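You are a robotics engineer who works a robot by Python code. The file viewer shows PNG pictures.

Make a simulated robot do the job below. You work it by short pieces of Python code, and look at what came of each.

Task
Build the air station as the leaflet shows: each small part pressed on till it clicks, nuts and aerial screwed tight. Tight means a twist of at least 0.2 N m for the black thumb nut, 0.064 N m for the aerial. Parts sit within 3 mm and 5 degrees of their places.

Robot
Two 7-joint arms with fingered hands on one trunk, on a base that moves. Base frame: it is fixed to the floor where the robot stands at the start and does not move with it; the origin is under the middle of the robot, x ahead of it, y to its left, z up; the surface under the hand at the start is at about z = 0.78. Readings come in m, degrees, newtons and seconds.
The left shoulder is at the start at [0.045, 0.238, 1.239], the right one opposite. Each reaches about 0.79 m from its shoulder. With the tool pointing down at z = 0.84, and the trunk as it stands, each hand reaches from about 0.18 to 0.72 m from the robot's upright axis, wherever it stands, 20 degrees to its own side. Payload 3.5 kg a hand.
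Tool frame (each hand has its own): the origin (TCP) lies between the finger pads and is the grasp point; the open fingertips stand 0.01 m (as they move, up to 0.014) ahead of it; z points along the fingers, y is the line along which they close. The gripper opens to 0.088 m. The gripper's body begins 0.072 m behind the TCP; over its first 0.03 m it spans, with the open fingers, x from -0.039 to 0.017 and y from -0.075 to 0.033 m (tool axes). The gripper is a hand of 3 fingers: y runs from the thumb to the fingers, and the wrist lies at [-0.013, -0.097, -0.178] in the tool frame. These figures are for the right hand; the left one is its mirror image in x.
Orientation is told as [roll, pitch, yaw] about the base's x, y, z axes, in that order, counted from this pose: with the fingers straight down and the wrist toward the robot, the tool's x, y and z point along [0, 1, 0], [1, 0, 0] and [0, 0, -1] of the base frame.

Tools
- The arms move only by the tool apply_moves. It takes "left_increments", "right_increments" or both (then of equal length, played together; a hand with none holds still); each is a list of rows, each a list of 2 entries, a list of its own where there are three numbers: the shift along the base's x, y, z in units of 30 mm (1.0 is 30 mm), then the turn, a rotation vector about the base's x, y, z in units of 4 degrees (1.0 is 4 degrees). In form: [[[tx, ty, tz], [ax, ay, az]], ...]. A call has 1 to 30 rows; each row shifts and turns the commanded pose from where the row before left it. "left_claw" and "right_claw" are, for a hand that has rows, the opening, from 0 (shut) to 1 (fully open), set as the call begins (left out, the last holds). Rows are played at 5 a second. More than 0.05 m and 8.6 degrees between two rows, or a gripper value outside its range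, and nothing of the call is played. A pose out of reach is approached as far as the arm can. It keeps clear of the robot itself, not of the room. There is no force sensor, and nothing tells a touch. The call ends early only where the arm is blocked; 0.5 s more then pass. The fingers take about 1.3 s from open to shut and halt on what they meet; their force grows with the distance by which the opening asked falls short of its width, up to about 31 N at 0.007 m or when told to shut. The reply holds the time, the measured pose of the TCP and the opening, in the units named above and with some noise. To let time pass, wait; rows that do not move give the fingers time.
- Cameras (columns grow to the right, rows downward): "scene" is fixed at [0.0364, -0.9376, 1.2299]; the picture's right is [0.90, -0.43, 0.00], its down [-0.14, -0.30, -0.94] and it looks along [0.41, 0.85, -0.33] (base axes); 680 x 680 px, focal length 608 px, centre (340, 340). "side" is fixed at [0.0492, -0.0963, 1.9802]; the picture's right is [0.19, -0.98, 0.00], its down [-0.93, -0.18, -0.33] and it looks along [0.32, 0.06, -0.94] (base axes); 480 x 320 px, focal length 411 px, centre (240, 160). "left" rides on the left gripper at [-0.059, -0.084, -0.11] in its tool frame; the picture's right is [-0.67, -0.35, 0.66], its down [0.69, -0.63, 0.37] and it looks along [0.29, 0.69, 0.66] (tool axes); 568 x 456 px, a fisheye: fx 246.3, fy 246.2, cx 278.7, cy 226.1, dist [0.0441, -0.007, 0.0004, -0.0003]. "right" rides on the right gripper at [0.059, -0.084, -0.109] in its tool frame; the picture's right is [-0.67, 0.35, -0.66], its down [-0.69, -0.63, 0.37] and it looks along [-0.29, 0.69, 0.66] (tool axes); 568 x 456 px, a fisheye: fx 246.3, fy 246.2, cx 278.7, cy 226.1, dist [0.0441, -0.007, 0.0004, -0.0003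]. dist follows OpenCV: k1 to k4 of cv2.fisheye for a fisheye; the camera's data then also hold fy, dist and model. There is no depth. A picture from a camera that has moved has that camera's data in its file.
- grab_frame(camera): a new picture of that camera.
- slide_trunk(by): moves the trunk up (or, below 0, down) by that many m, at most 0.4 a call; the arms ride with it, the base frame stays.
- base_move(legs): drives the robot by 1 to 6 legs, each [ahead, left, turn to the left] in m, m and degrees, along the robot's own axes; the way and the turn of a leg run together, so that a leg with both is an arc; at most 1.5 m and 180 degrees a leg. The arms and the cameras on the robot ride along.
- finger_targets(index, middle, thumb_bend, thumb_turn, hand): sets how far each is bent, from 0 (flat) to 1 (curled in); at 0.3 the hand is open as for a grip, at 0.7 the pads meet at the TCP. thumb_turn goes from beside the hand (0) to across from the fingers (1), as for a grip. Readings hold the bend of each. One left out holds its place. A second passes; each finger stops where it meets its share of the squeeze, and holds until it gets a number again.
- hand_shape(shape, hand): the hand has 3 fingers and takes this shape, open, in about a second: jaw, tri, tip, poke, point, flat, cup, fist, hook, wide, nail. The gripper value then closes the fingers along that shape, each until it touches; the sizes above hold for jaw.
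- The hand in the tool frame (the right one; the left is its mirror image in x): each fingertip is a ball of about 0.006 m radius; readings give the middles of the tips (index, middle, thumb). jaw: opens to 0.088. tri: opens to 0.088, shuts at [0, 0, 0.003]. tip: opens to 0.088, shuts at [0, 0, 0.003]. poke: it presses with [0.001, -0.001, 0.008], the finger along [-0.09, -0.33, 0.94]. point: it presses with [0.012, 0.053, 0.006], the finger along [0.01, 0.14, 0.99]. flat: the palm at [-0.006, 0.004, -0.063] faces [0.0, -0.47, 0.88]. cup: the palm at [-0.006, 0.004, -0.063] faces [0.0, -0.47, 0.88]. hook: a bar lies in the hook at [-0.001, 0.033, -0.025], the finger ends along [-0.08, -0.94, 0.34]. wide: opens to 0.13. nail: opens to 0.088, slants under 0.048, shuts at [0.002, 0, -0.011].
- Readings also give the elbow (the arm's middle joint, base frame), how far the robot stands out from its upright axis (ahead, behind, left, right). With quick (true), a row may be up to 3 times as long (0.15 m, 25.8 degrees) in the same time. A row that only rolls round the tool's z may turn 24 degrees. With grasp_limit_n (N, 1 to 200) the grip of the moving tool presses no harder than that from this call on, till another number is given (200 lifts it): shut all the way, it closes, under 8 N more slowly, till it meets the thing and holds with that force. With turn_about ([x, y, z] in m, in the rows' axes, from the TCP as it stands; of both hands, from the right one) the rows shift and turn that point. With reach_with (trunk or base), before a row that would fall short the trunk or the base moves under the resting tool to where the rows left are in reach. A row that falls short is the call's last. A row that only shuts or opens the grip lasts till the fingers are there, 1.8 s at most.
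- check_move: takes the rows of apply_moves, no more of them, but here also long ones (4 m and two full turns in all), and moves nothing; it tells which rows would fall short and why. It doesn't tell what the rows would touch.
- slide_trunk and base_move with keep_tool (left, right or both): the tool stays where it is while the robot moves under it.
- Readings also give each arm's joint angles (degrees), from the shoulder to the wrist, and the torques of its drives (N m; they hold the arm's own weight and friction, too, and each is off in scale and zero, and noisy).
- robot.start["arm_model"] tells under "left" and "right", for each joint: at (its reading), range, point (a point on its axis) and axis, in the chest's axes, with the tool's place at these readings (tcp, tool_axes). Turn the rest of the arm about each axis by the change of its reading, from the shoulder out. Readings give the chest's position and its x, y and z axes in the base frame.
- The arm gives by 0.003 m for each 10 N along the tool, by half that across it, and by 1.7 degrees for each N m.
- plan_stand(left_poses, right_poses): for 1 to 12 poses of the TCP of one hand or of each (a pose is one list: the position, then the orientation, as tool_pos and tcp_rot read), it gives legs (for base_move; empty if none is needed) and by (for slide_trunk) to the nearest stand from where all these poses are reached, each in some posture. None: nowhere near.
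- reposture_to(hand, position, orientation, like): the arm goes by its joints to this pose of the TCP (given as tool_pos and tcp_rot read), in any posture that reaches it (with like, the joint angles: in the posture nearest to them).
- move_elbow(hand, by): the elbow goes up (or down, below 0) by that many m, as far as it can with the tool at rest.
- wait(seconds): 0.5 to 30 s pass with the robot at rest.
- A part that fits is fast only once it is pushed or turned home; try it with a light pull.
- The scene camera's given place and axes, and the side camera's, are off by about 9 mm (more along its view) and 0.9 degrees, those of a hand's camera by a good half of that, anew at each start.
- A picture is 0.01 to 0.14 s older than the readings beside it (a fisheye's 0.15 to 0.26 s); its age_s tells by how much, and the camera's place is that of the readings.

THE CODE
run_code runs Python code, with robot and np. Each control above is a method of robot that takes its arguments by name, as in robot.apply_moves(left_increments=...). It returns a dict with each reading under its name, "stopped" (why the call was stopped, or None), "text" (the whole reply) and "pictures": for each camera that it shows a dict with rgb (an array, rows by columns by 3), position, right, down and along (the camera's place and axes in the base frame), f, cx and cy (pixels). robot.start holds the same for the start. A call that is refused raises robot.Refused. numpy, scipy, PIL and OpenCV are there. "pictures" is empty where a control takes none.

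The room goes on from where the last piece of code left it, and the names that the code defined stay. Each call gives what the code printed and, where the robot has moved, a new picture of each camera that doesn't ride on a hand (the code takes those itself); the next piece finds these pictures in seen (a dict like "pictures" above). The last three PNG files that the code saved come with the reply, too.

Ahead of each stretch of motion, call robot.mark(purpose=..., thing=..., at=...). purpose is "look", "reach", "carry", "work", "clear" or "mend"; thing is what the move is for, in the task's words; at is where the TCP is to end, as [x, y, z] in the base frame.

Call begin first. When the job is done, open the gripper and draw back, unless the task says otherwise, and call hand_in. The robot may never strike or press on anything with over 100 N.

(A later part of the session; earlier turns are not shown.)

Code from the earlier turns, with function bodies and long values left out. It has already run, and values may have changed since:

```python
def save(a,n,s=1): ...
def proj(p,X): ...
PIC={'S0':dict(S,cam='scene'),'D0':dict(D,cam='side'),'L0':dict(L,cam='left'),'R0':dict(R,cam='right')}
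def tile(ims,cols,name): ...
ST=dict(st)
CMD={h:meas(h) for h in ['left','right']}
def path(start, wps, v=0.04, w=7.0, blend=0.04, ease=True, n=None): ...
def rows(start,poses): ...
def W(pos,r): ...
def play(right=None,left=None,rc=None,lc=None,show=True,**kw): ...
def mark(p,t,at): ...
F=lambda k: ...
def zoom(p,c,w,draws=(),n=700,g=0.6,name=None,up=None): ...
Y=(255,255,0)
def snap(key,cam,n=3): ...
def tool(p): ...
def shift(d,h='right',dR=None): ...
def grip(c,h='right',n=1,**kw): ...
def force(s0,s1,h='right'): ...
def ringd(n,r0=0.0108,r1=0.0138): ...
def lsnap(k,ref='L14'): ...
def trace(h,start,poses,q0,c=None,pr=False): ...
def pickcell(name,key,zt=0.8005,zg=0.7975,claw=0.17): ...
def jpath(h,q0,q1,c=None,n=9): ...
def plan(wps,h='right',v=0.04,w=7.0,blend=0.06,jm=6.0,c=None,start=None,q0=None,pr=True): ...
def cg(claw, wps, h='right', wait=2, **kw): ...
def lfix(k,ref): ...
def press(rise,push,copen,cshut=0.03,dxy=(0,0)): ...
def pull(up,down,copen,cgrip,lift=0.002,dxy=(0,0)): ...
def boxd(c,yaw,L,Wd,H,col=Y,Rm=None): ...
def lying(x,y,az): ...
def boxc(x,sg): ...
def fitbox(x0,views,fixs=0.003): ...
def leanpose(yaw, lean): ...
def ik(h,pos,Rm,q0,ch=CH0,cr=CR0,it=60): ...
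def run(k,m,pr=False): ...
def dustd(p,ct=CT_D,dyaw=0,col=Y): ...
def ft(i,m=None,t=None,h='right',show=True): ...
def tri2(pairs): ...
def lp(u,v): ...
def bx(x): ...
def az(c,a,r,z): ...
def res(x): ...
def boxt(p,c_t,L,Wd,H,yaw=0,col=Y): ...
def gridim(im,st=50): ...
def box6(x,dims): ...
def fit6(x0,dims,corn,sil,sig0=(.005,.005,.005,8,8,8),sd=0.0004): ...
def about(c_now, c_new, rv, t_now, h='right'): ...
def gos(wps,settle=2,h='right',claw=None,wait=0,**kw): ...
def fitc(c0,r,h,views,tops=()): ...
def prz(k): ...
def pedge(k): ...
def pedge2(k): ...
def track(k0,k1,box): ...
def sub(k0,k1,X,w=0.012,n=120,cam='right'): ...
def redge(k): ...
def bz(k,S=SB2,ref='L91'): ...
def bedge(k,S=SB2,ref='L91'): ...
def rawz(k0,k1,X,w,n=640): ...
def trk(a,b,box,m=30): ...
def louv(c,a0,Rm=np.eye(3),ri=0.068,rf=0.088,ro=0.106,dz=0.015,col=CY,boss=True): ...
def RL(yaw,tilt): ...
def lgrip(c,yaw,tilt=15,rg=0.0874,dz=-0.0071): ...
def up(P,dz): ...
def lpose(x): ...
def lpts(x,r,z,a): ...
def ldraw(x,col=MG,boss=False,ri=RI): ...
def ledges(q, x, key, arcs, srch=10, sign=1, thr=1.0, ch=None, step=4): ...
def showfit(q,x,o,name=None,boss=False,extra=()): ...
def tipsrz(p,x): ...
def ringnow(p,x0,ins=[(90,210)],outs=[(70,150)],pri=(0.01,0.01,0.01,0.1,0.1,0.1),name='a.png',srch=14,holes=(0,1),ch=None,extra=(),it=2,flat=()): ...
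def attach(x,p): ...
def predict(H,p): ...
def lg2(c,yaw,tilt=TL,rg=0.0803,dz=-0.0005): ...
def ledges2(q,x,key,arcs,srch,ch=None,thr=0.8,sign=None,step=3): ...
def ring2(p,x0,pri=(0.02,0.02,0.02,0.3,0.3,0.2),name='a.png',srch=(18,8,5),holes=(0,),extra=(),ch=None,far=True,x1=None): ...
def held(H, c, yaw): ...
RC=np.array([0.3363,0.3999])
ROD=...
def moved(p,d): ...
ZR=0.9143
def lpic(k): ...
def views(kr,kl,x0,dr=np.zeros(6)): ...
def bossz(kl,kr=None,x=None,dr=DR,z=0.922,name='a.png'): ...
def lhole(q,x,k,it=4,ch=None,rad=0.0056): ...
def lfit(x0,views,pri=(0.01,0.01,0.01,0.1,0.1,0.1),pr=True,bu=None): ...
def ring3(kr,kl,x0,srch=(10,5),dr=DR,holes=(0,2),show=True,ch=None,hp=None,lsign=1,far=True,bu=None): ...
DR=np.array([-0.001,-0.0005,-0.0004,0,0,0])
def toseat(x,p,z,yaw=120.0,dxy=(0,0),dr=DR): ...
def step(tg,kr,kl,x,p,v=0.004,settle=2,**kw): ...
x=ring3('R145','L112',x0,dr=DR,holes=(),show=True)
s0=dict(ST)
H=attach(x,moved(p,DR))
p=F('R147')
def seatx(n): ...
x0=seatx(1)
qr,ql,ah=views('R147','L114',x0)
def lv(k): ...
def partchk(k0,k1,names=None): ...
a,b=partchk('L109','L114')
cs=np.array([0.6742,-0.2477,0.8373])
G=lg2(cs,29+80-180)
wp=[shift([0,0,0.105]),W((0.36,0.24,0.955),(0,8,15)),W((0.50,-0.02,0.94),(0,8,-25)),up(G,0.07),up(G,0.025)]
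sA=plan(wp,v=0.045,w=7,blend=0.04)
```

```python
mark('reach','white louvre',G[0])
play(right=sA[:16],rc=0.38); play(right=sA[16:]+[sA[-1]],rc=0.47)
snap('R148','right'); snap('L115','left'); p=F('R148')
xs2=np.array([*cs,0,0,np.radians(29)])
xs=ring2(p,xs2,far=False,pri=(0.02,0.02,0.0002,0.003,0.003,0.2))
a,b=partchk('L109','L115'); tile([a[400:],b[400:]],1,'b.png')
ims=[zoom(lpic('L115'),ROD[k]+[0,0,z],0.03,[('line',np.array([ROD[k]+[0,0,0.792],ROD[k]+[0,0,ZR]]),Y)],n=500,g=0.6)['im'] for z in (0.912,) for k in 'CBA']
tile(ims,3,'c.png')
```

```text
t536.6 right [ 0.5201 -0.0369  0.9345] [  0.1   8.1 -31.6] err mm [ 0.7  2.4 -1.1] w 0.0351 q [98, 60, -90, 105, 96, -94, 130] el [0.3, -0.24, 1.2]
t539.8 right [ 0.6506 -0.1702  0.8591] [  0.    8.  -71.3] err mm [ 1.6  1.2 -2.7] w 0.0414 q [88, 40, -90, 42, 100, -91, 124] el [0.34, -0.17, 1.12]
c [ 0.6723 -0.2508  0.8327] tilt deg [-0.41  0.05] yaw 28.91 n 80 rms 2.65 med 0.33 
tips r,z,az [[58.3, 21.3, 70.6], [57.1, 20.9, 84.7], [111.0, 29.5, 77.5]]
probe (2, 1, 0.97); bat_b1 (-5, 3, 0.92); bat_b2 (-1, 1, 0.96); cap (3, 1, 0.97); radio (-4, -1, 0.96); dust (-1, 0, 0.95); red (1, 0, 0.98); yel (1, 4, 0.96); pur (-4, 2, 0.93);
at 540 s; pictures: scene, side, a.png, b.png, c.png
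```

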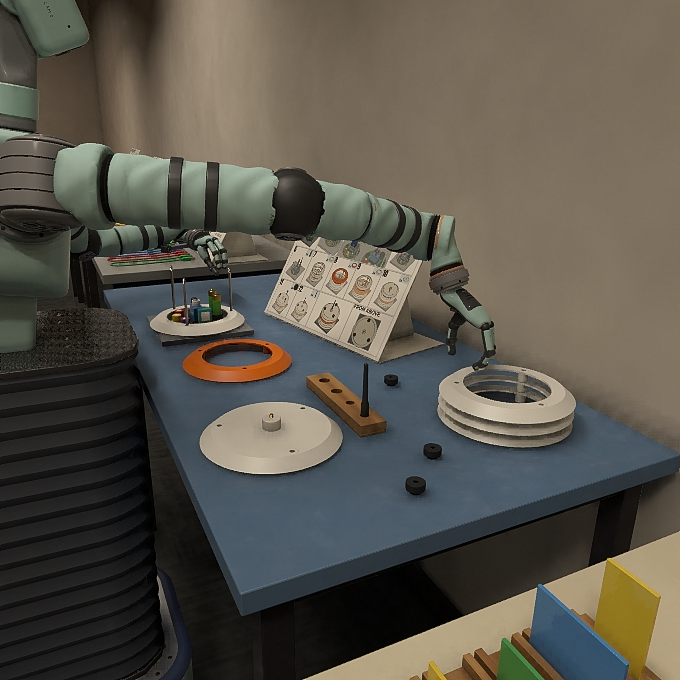

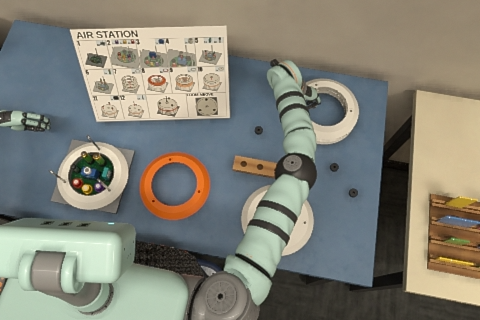

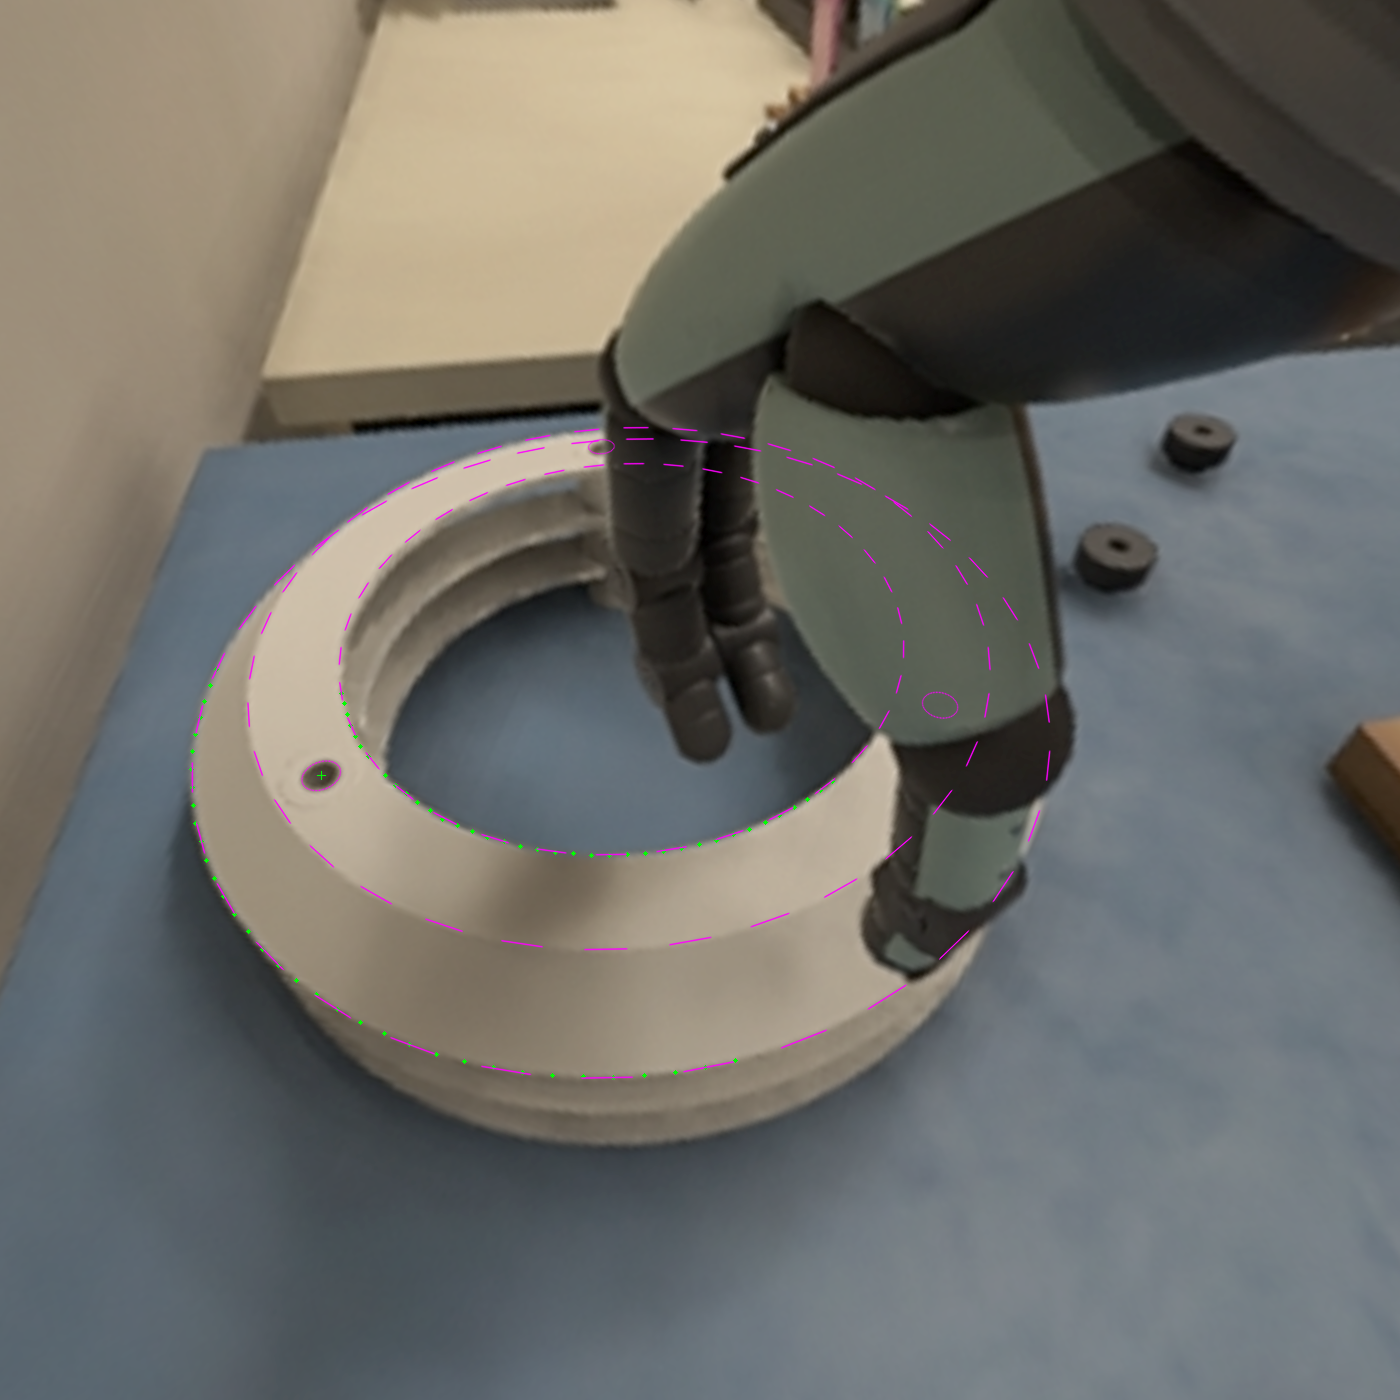

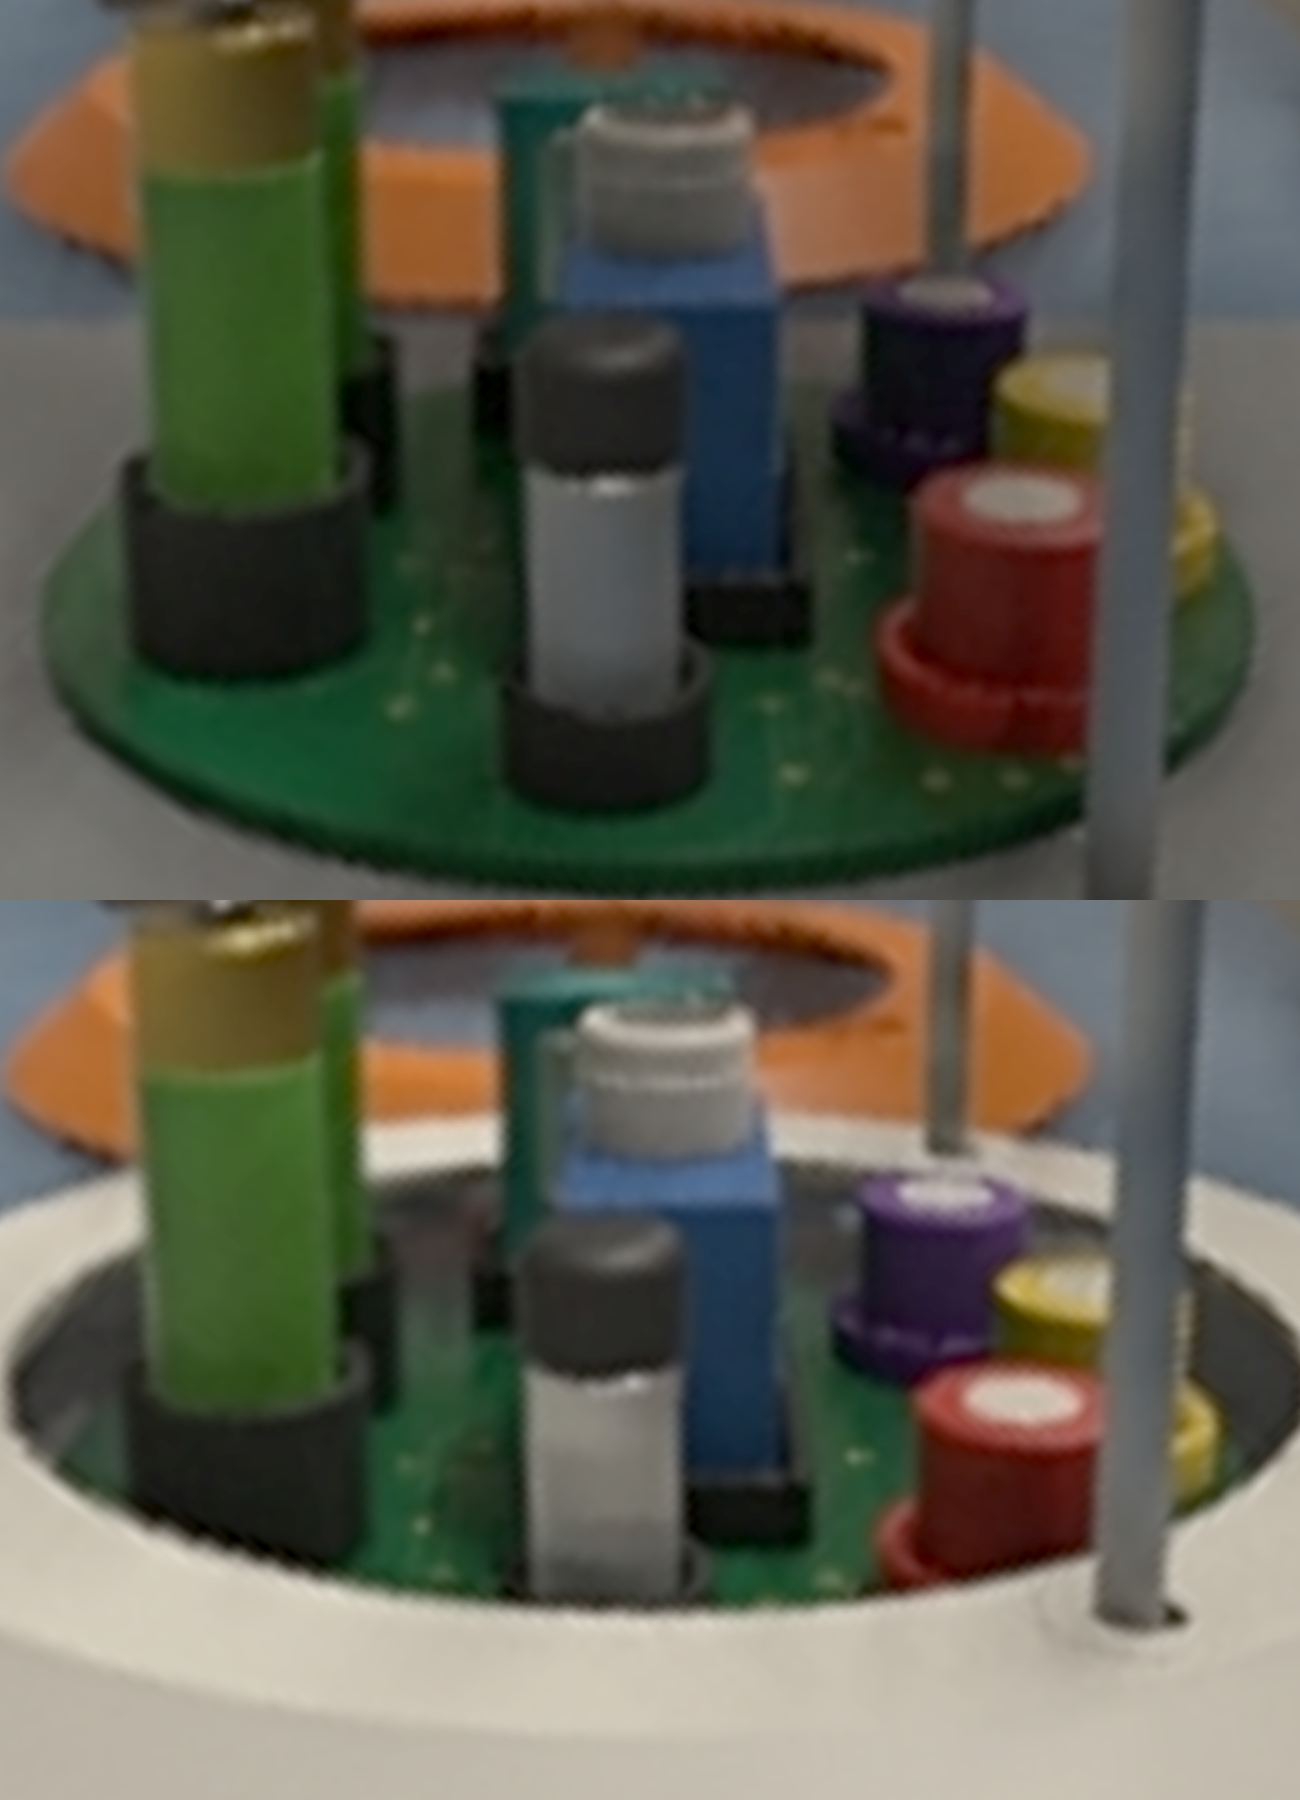

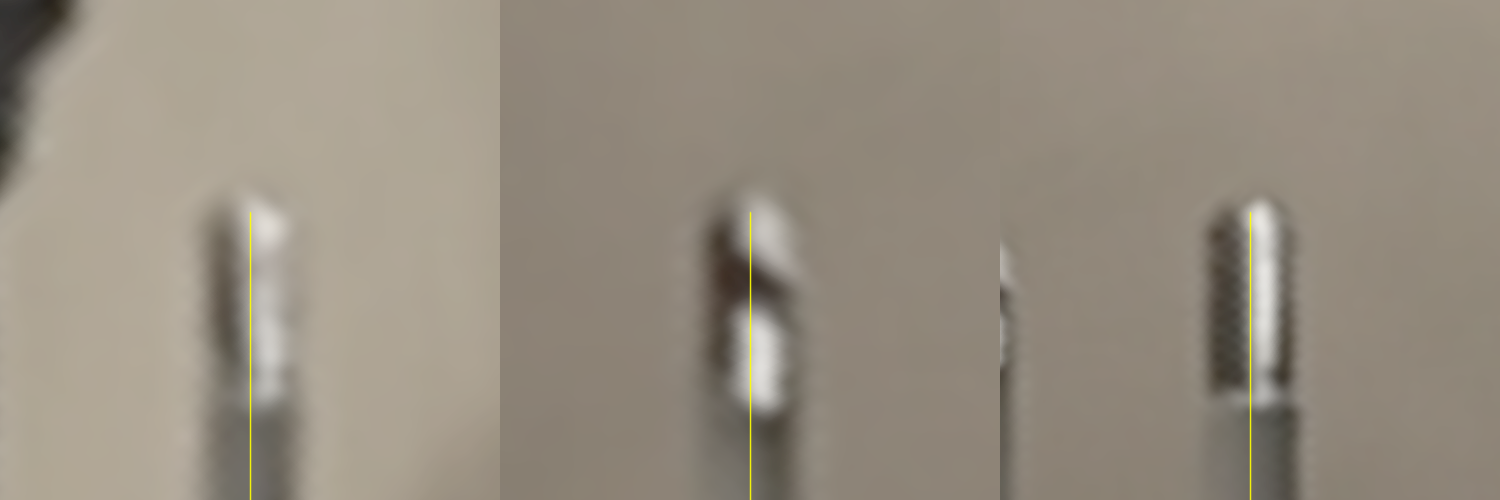

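```python
snap('R149','right'); p=F('R149'); print(tool(p)[0],PIC['R149'].get('age_s'))
xs=ring2(p,xs2,far=True,pri=(0.02,0.02,0.02,0.003,0.003,0.2),name=None)
pp=F('R148'); print(tool(pp)[0])
```

```text
[ 0.6503 -0.1705  0.8598] 0.207
c [ 0.6724 -0.2512  0.8318] tilt deg [-0.32 -0.16] yaw 28.85 n 92 rms 0.41 med 0.25 
tips r,z,az [[58.7, 22.1, 70.6], [57.5, 21.7, 84.6], [111.4, 30.3, 77.5]]
[ 0.6503 -0.1705  0.8598]
at 540 s; pictures: none, as the robot has not moved
```

```python
xs[2]=0.8368; xs[3:5]=0
yw=np.degrees(xs[5])+80-180
G=lg2(xs[:3],yw); err=np.array([0.0005,0.0016,-0.0022])
gos([(G[0]-err,G[1])],settle=2,v=0.007)
snap('R150','right'); p=F('R150')
x=ring2(p,xs,far=True,pri=(0.02,0.02,0.02,0.01,0.01,0.2),srch=(14,6))
```

```text
t541.4 right [ 0.6469 -0.175   0.8371] [  0.    8.  -71.2] err mm [-0.   1.5 -1.4] w 0.0414 q [86, 39, -91, 41, 98, -88, 123] el [0.34, -0.17, 1.11]
c [ 0.6726 -0.2507  0.8375] tilt deg [-0.31 -0.14] yaw 28.94 n 92 rms 0.43 med 0.23 
tips r,z,az [[54.1, -6.0, 74.8], [54.1, -6.4, 89.9], [107.3, 2.2, 79.9]]
at 541 s; pictures: scene, side, a.png
```

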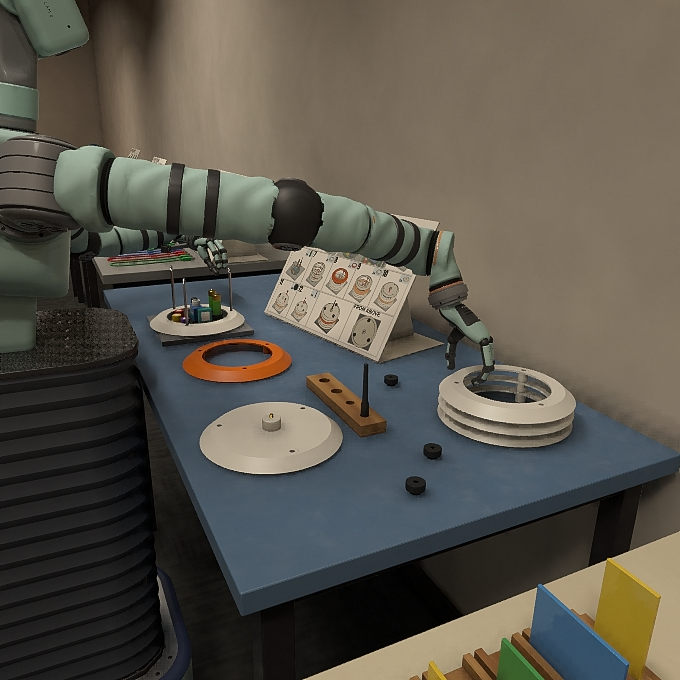

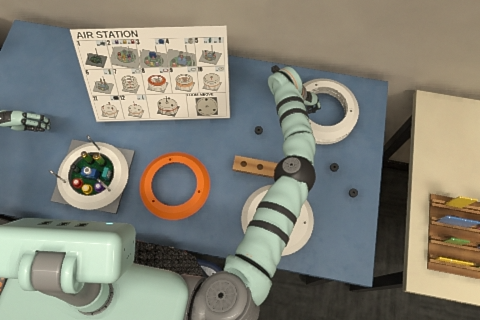

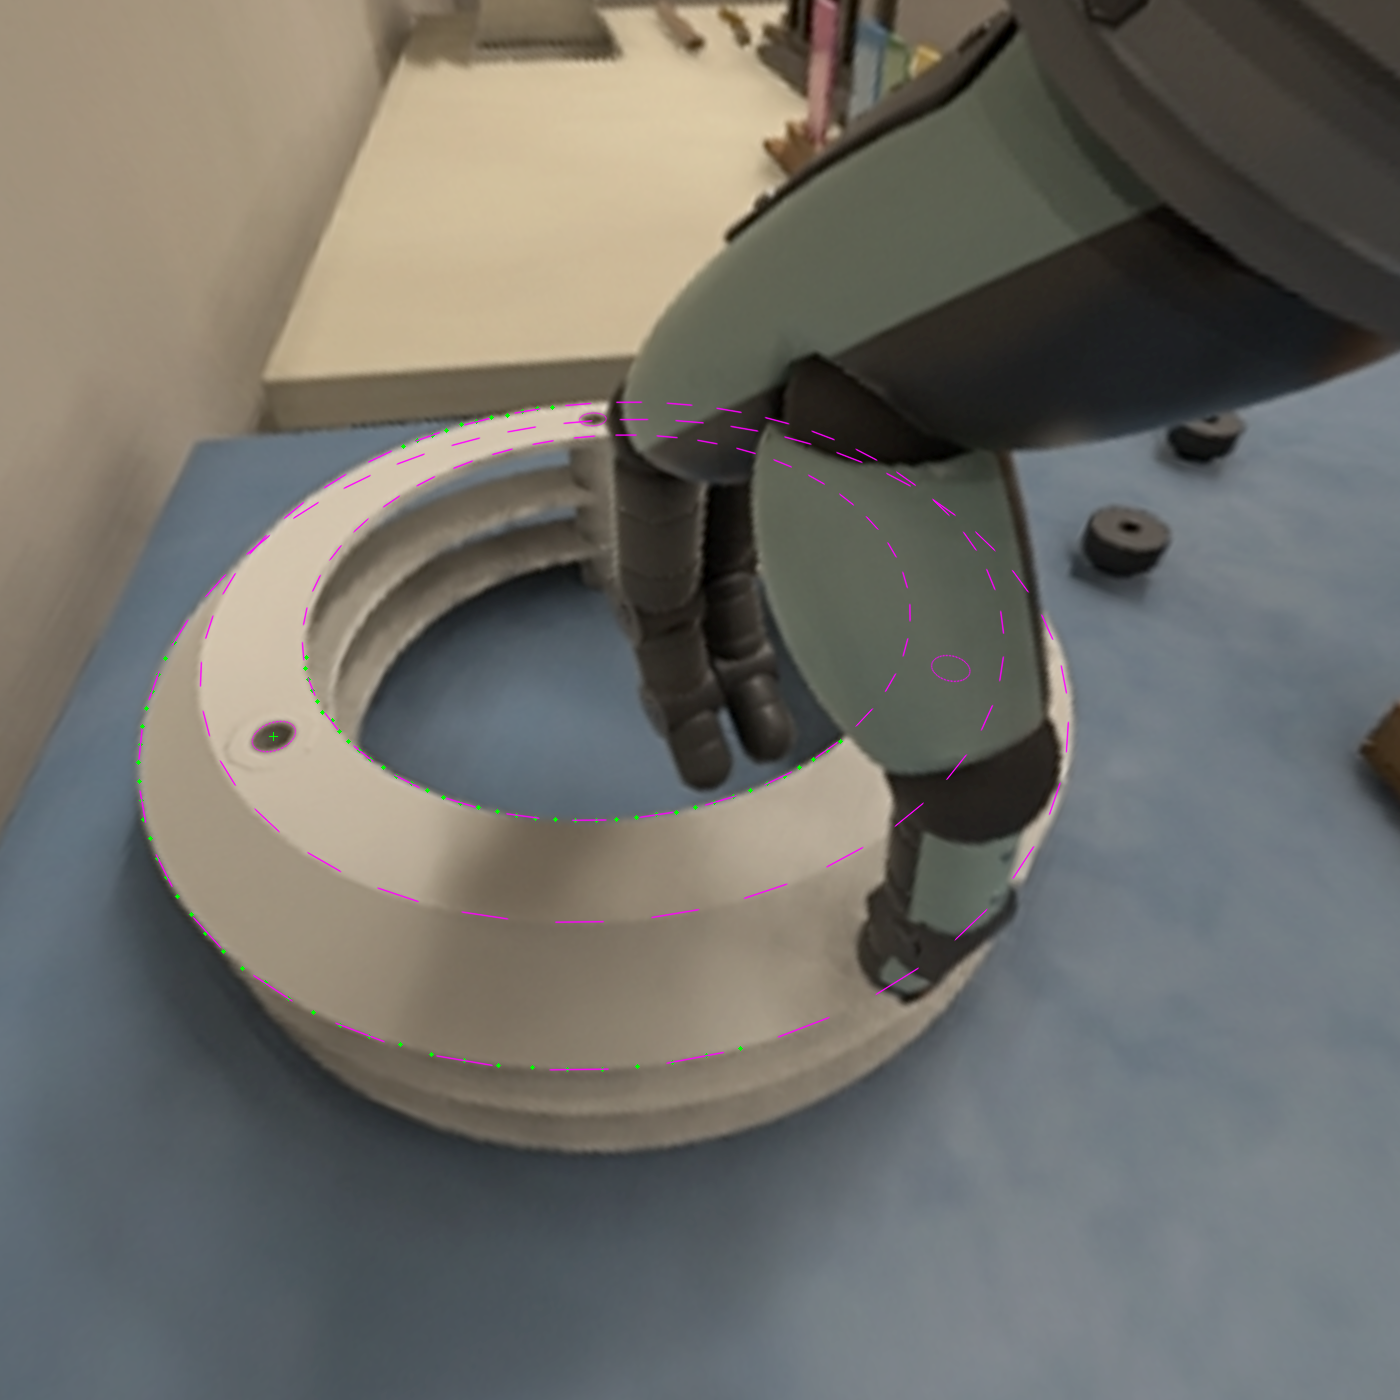

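```python
H=attach(x,p)
grip(0.0,grasp_limit_n=4)
mark('carry','white louvre',lg2((0.336,0.40,0.83),20)[0])
gos([shift([0,0,0.016])],settle=1,v=0.005,ease=False)
snap('R151','right'); p=F('R151')
x=ring2(p,predict(H,p),far=True,holes=(0,),srch=(14,8,5)); print(ST['right_fingertips'],ST['right_bend'])
```

```text
t543.1 right [ 0.647  -0.175   0.8373] [  0.    8.  -71.2] err mm [ 0.1  1.5 -1.2] w 0.0191 q [86, 39, -91, 40, 98, -88, 123] el [0.34, -0.17, 1.11]
t544.6 right [ 0.6473 -0.1747  0.8538] [  0.    8.  -71.2] err mm [ 0.4  1.8 -0.7] w 0.0068 q [88, 41, -90, 43, 99, -90, 124] el [0.34, -0.17, 1.12]
c [ 0.6698 -0.2433  0.8623] tilt deg [-0.17  8.75] yaw 37.28 n 23 rms 1.60 med 0.83 
tips r,z,az [[64.2, -14.1, 64.4], [63.7, -16.9, 77.3], [82.4, -14.2, 69.6]]
[[0.005, 0.0079, 0.0027], [-0.0096, 0.0082, 0.0034], [0.0, -0.0107, 0.0038]] [0.68, 0.68, 0.66, 1.0]
at 545 s; pictures: scene, side, a.png
```

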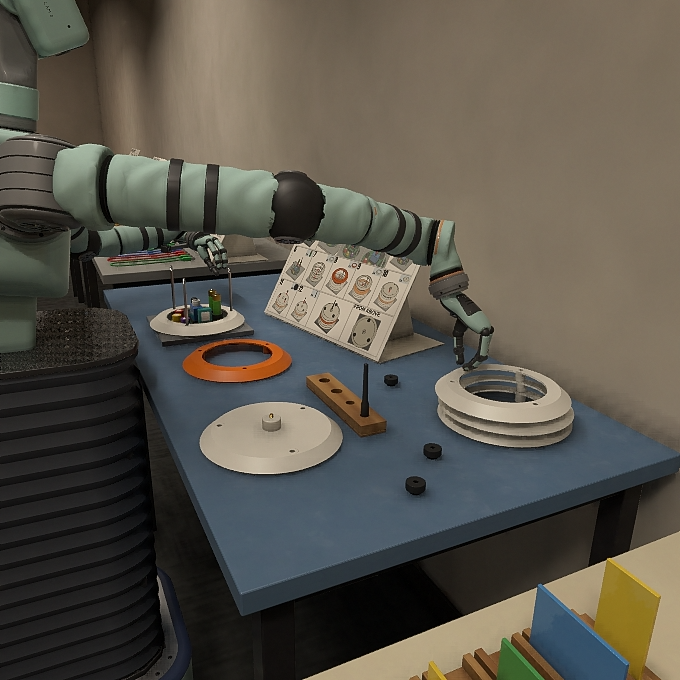

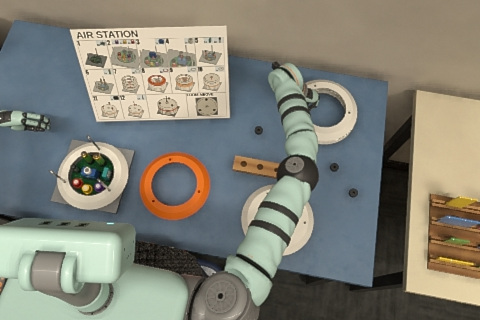

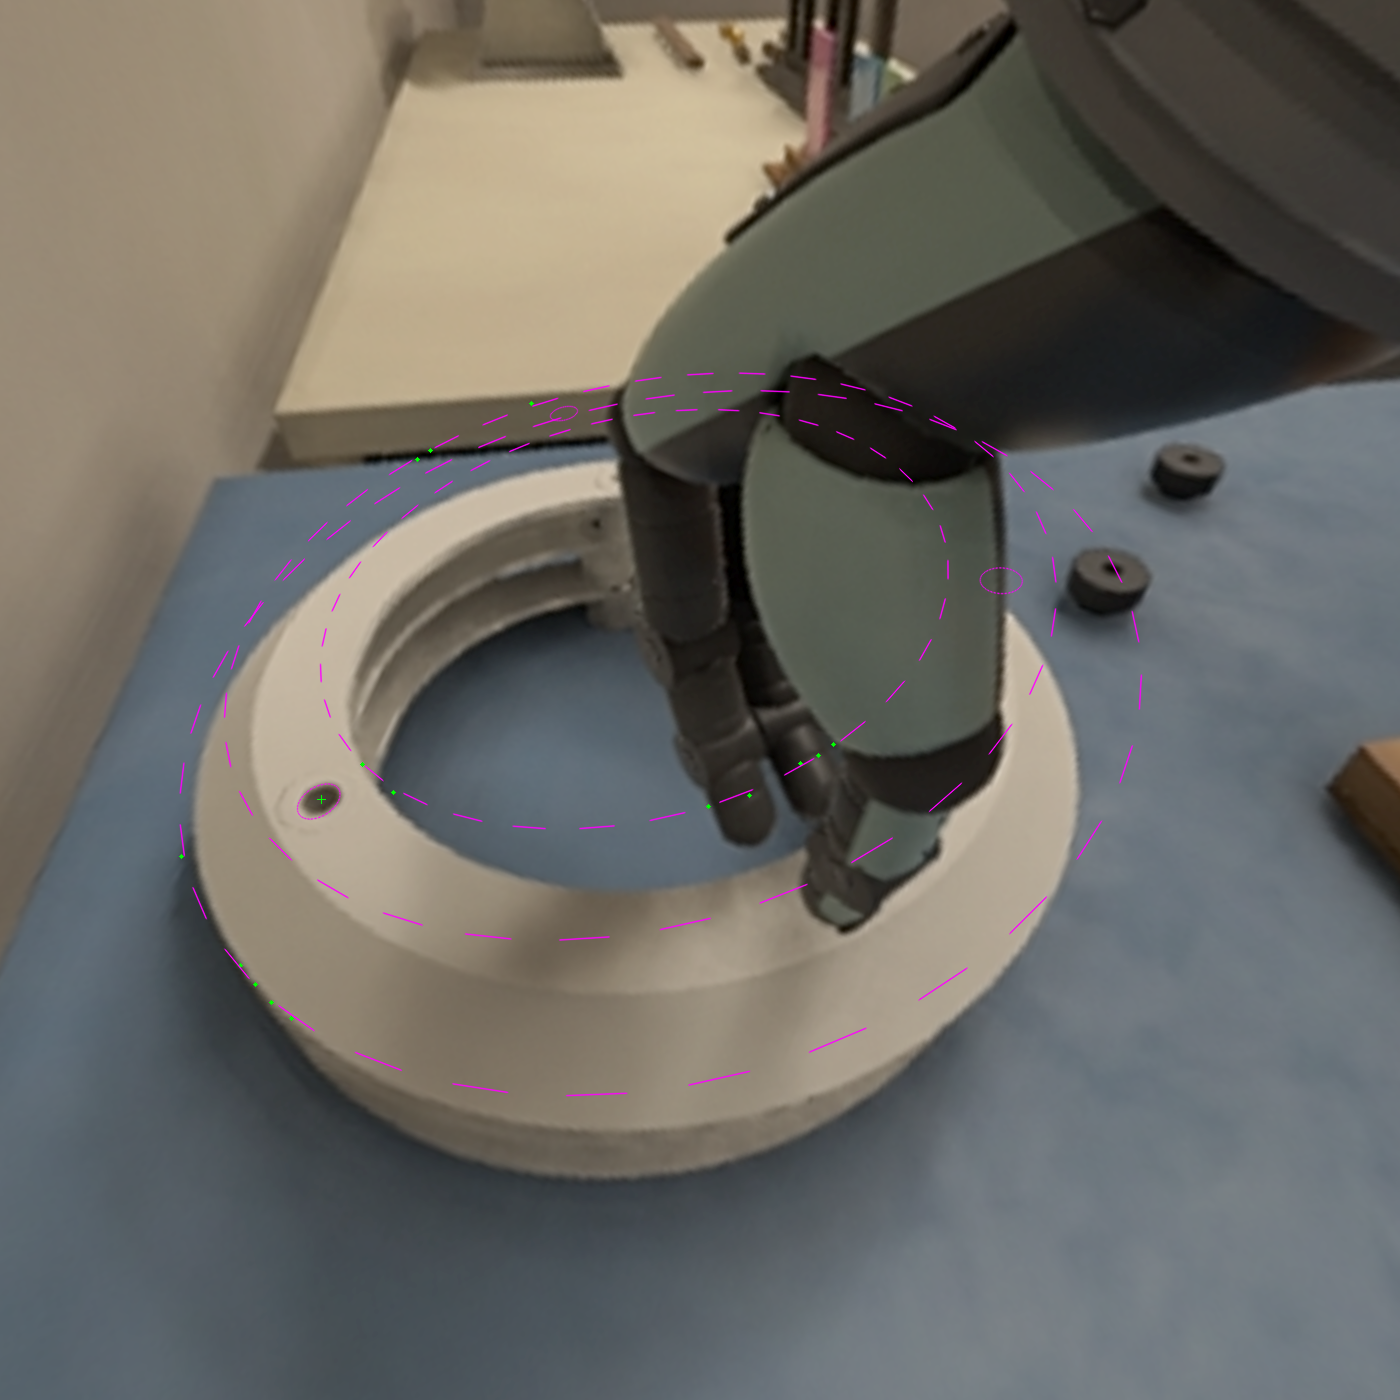

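```python
xg=xs.copy(); xg[:2]+=[-0.006,0.004]
x=ring2(p,xg,far=False,holes=(0,),srch=(30,14,6),pri=(0.02,0.02,0.02,0.01,0.01,0.2))
def lg2(c,yaw,tilt=-13,rg=0.0806,dz=-0.0012): return lgrip(c,yaw,tilt,rg,dz)
G=lg2(x[:3],np.degrees(x[5])-100); plan([G]); G2=lg2([0.673,-0.25,0.7995],-71); plan([G2]);
print(robot.check_move(right_increments=rows(CMD['right'],[G,G2]))['text'][:300])
```

```text
c [ 0.6681 -0.2461  0.8362] tilt deg [ 0.   -0.39] yaw 27.26 n 79 rms 0.39 med 0.23 
tips r,z,az [[66.9, 14.0, 74.1], [66.4, 13.4, 86.7], [85.0, 15.6, 79.1]]
rows 4 q2 max 41 q range [85, 37, -90, 35, 99, -90, 119] [88, 41, -88, 43, 102, -88, 124] end [85, 37, -88, 35, 102, -88, 119] ikerr 0.0001 elbow z min 1.10 end el [ 0.34 -0.16  1.1 ]
rows 7 q2 max 41 q range [82, 30, -90, 21, 99, -90, 109] [88, 41, -87, 43, 100, -81, 124] end [82, 30, -87, 21, 100, -81, 109] ikerr 0.0001 elbow z min 1.08 end el [ 0.34 -0.13  1.08]
every row is in reach
right fingertips at the last pose, as now bent (base frame): [[0.654, -0.176, 0.791], [0.64, -0.181, 0.792], [0.644, -0.162, 0.797]]
at 545 s; pictures: scene, side, a.png
```

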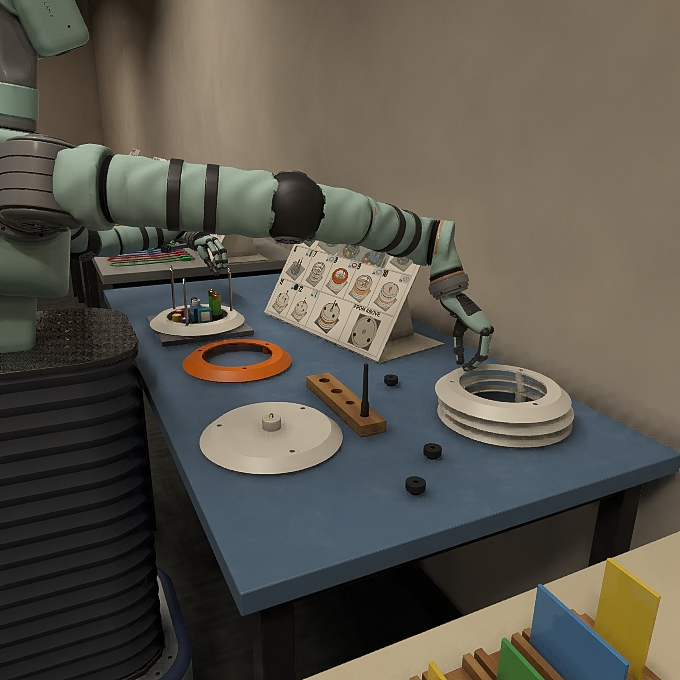

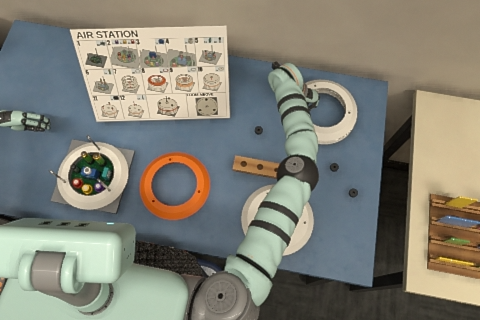

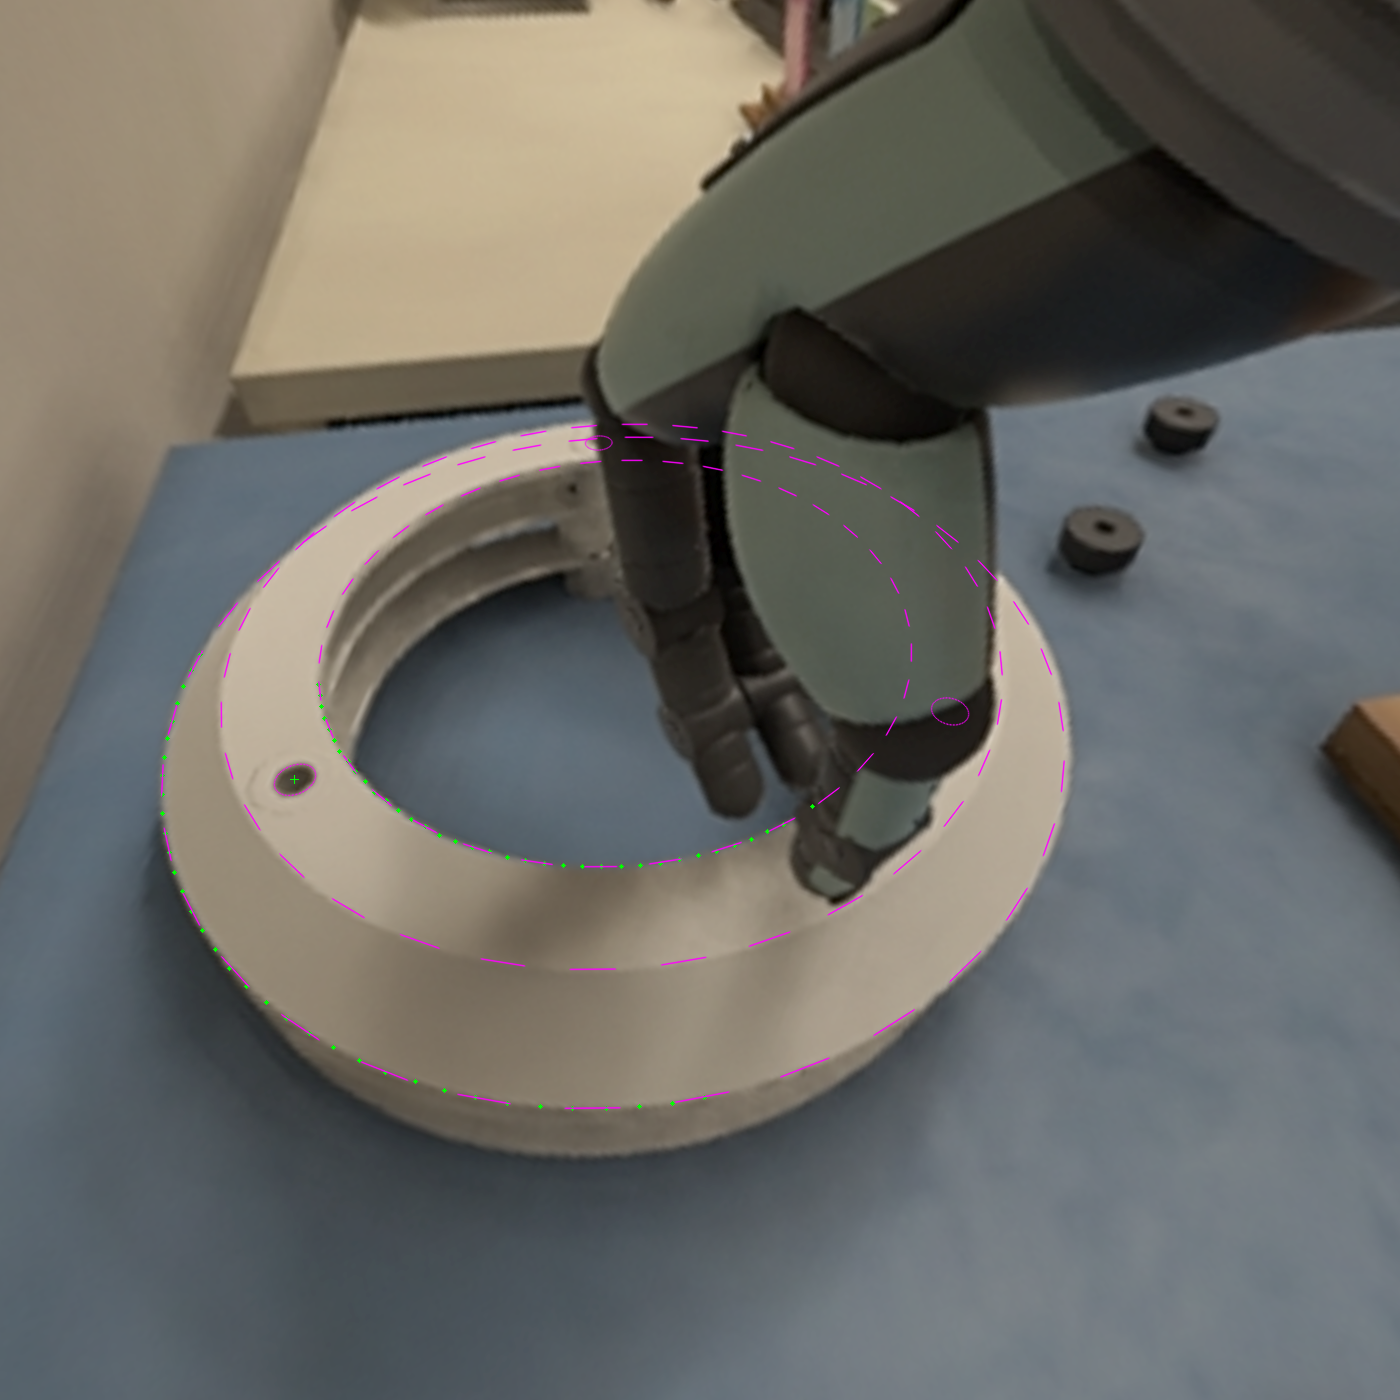

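```python
xs=x.copy(); xs[2]=0.8368; xs[3:5]=0
G=lg2(xs[:3],np.degrees(xs[5])-100); err=np.array([0.0002,0.0016,-0.0016])
mark('mend','white louvre',G[0])
s=[CMD['right']]*2+path(CMD['right'],[(G[0]-err+[0,0,0.012],G[1]),(G[0]-err,G[1])],v=0.006,w=2.5,ease=False,blend=0.004)
play(right=s+[s[-1]]*2,rc=0.42,grasp_limit_n=200)
snap('R152','right'); p=F('R152')
x=ring2(p,xs,far=True,pri=(0.02,0.02,0.02,0.01,0.01,0.2),srch=(14,6))
```

```text
t547.4 right [ 0.6456 -0.1686  0.8356] [  0.1  12.7 -73. ] err mm [ 0.7  1.8 -1.6] w 0.0352 q [86, 38, -88, 37, 102, -89, 121] el [0.34, -0.16, 1.11]
c [ 0.6671 -0.2458  0.8365] tilt deg [-0.34 -0.19] yaw 27.30 n 91 rms 0.48 med 0.24 
tips r,z,az [[57.9, -9.3, 74.2], [58.0, -8.4, 89.3], [104.5, 1.7, 79.2]]
at 547 s; pictures: scene, side, a.png
```

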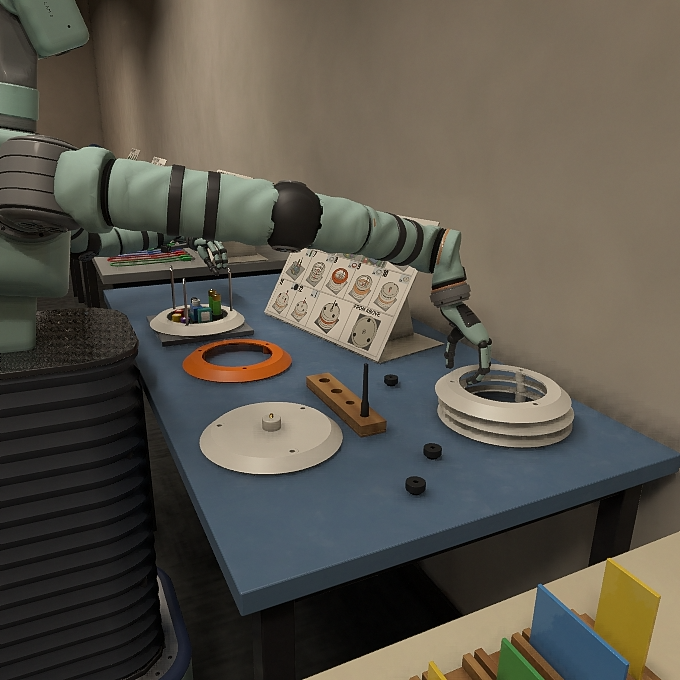

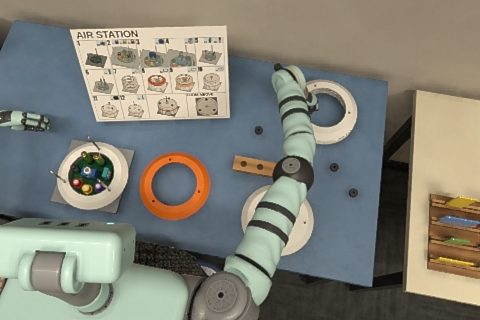

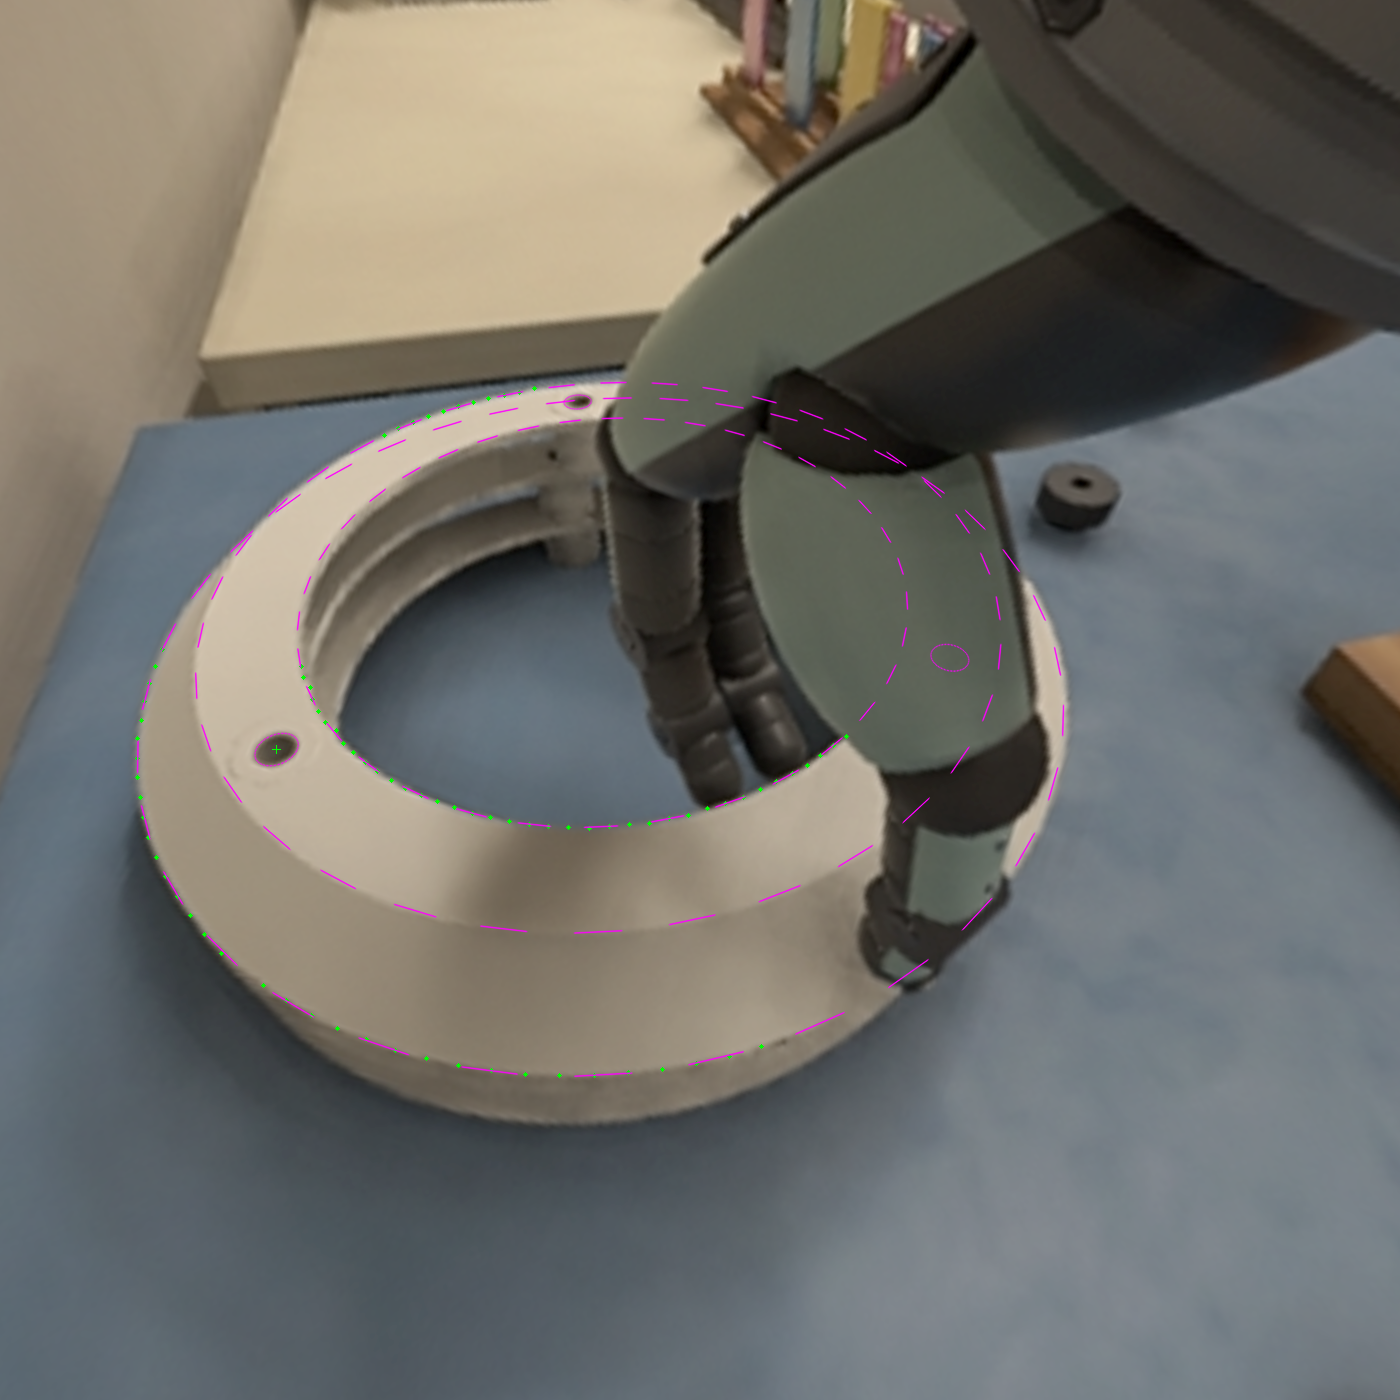

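```python
xs=x.copy()
grip(0.0,grasp_limit_n=3.5)
snap('R153','right'); p=F('R153')
x=ring2(p,xs,far=True,holes=(0,2),srch=(14,8,5)); print(ST['right_fingertips'],ST['right_bend'])
```

```text
t548.7 right [ 0.6448 -0.169   0.8358] [  0.1  12.8 -73. ] err mm [-0.1  1.4 -1.4] w 0.0159 q [85, 39, -88, 38, 102, -89, 121] el [0.34, -0.16, 1.11]
c [ 0.6668 -0.2438  0.8364] tilt deg [-0.17 -0.03] yaw 27.20 n 93 rms 0.41 med 0.20 
tips r,z,az [[67.0, -7.5, 75.3], [66.9, -6.8, 88.0], [95.0, 1.4, 79.5]]
[[0.005, 0.0122, 0.0042], [-0.0097, 0.0126, 0.0034], [0.0003, -0.0173, 0.0019]] [0.64, 0.64, 0.6, 1.0]
at 549 s; pictures: scene, side, a.png
```

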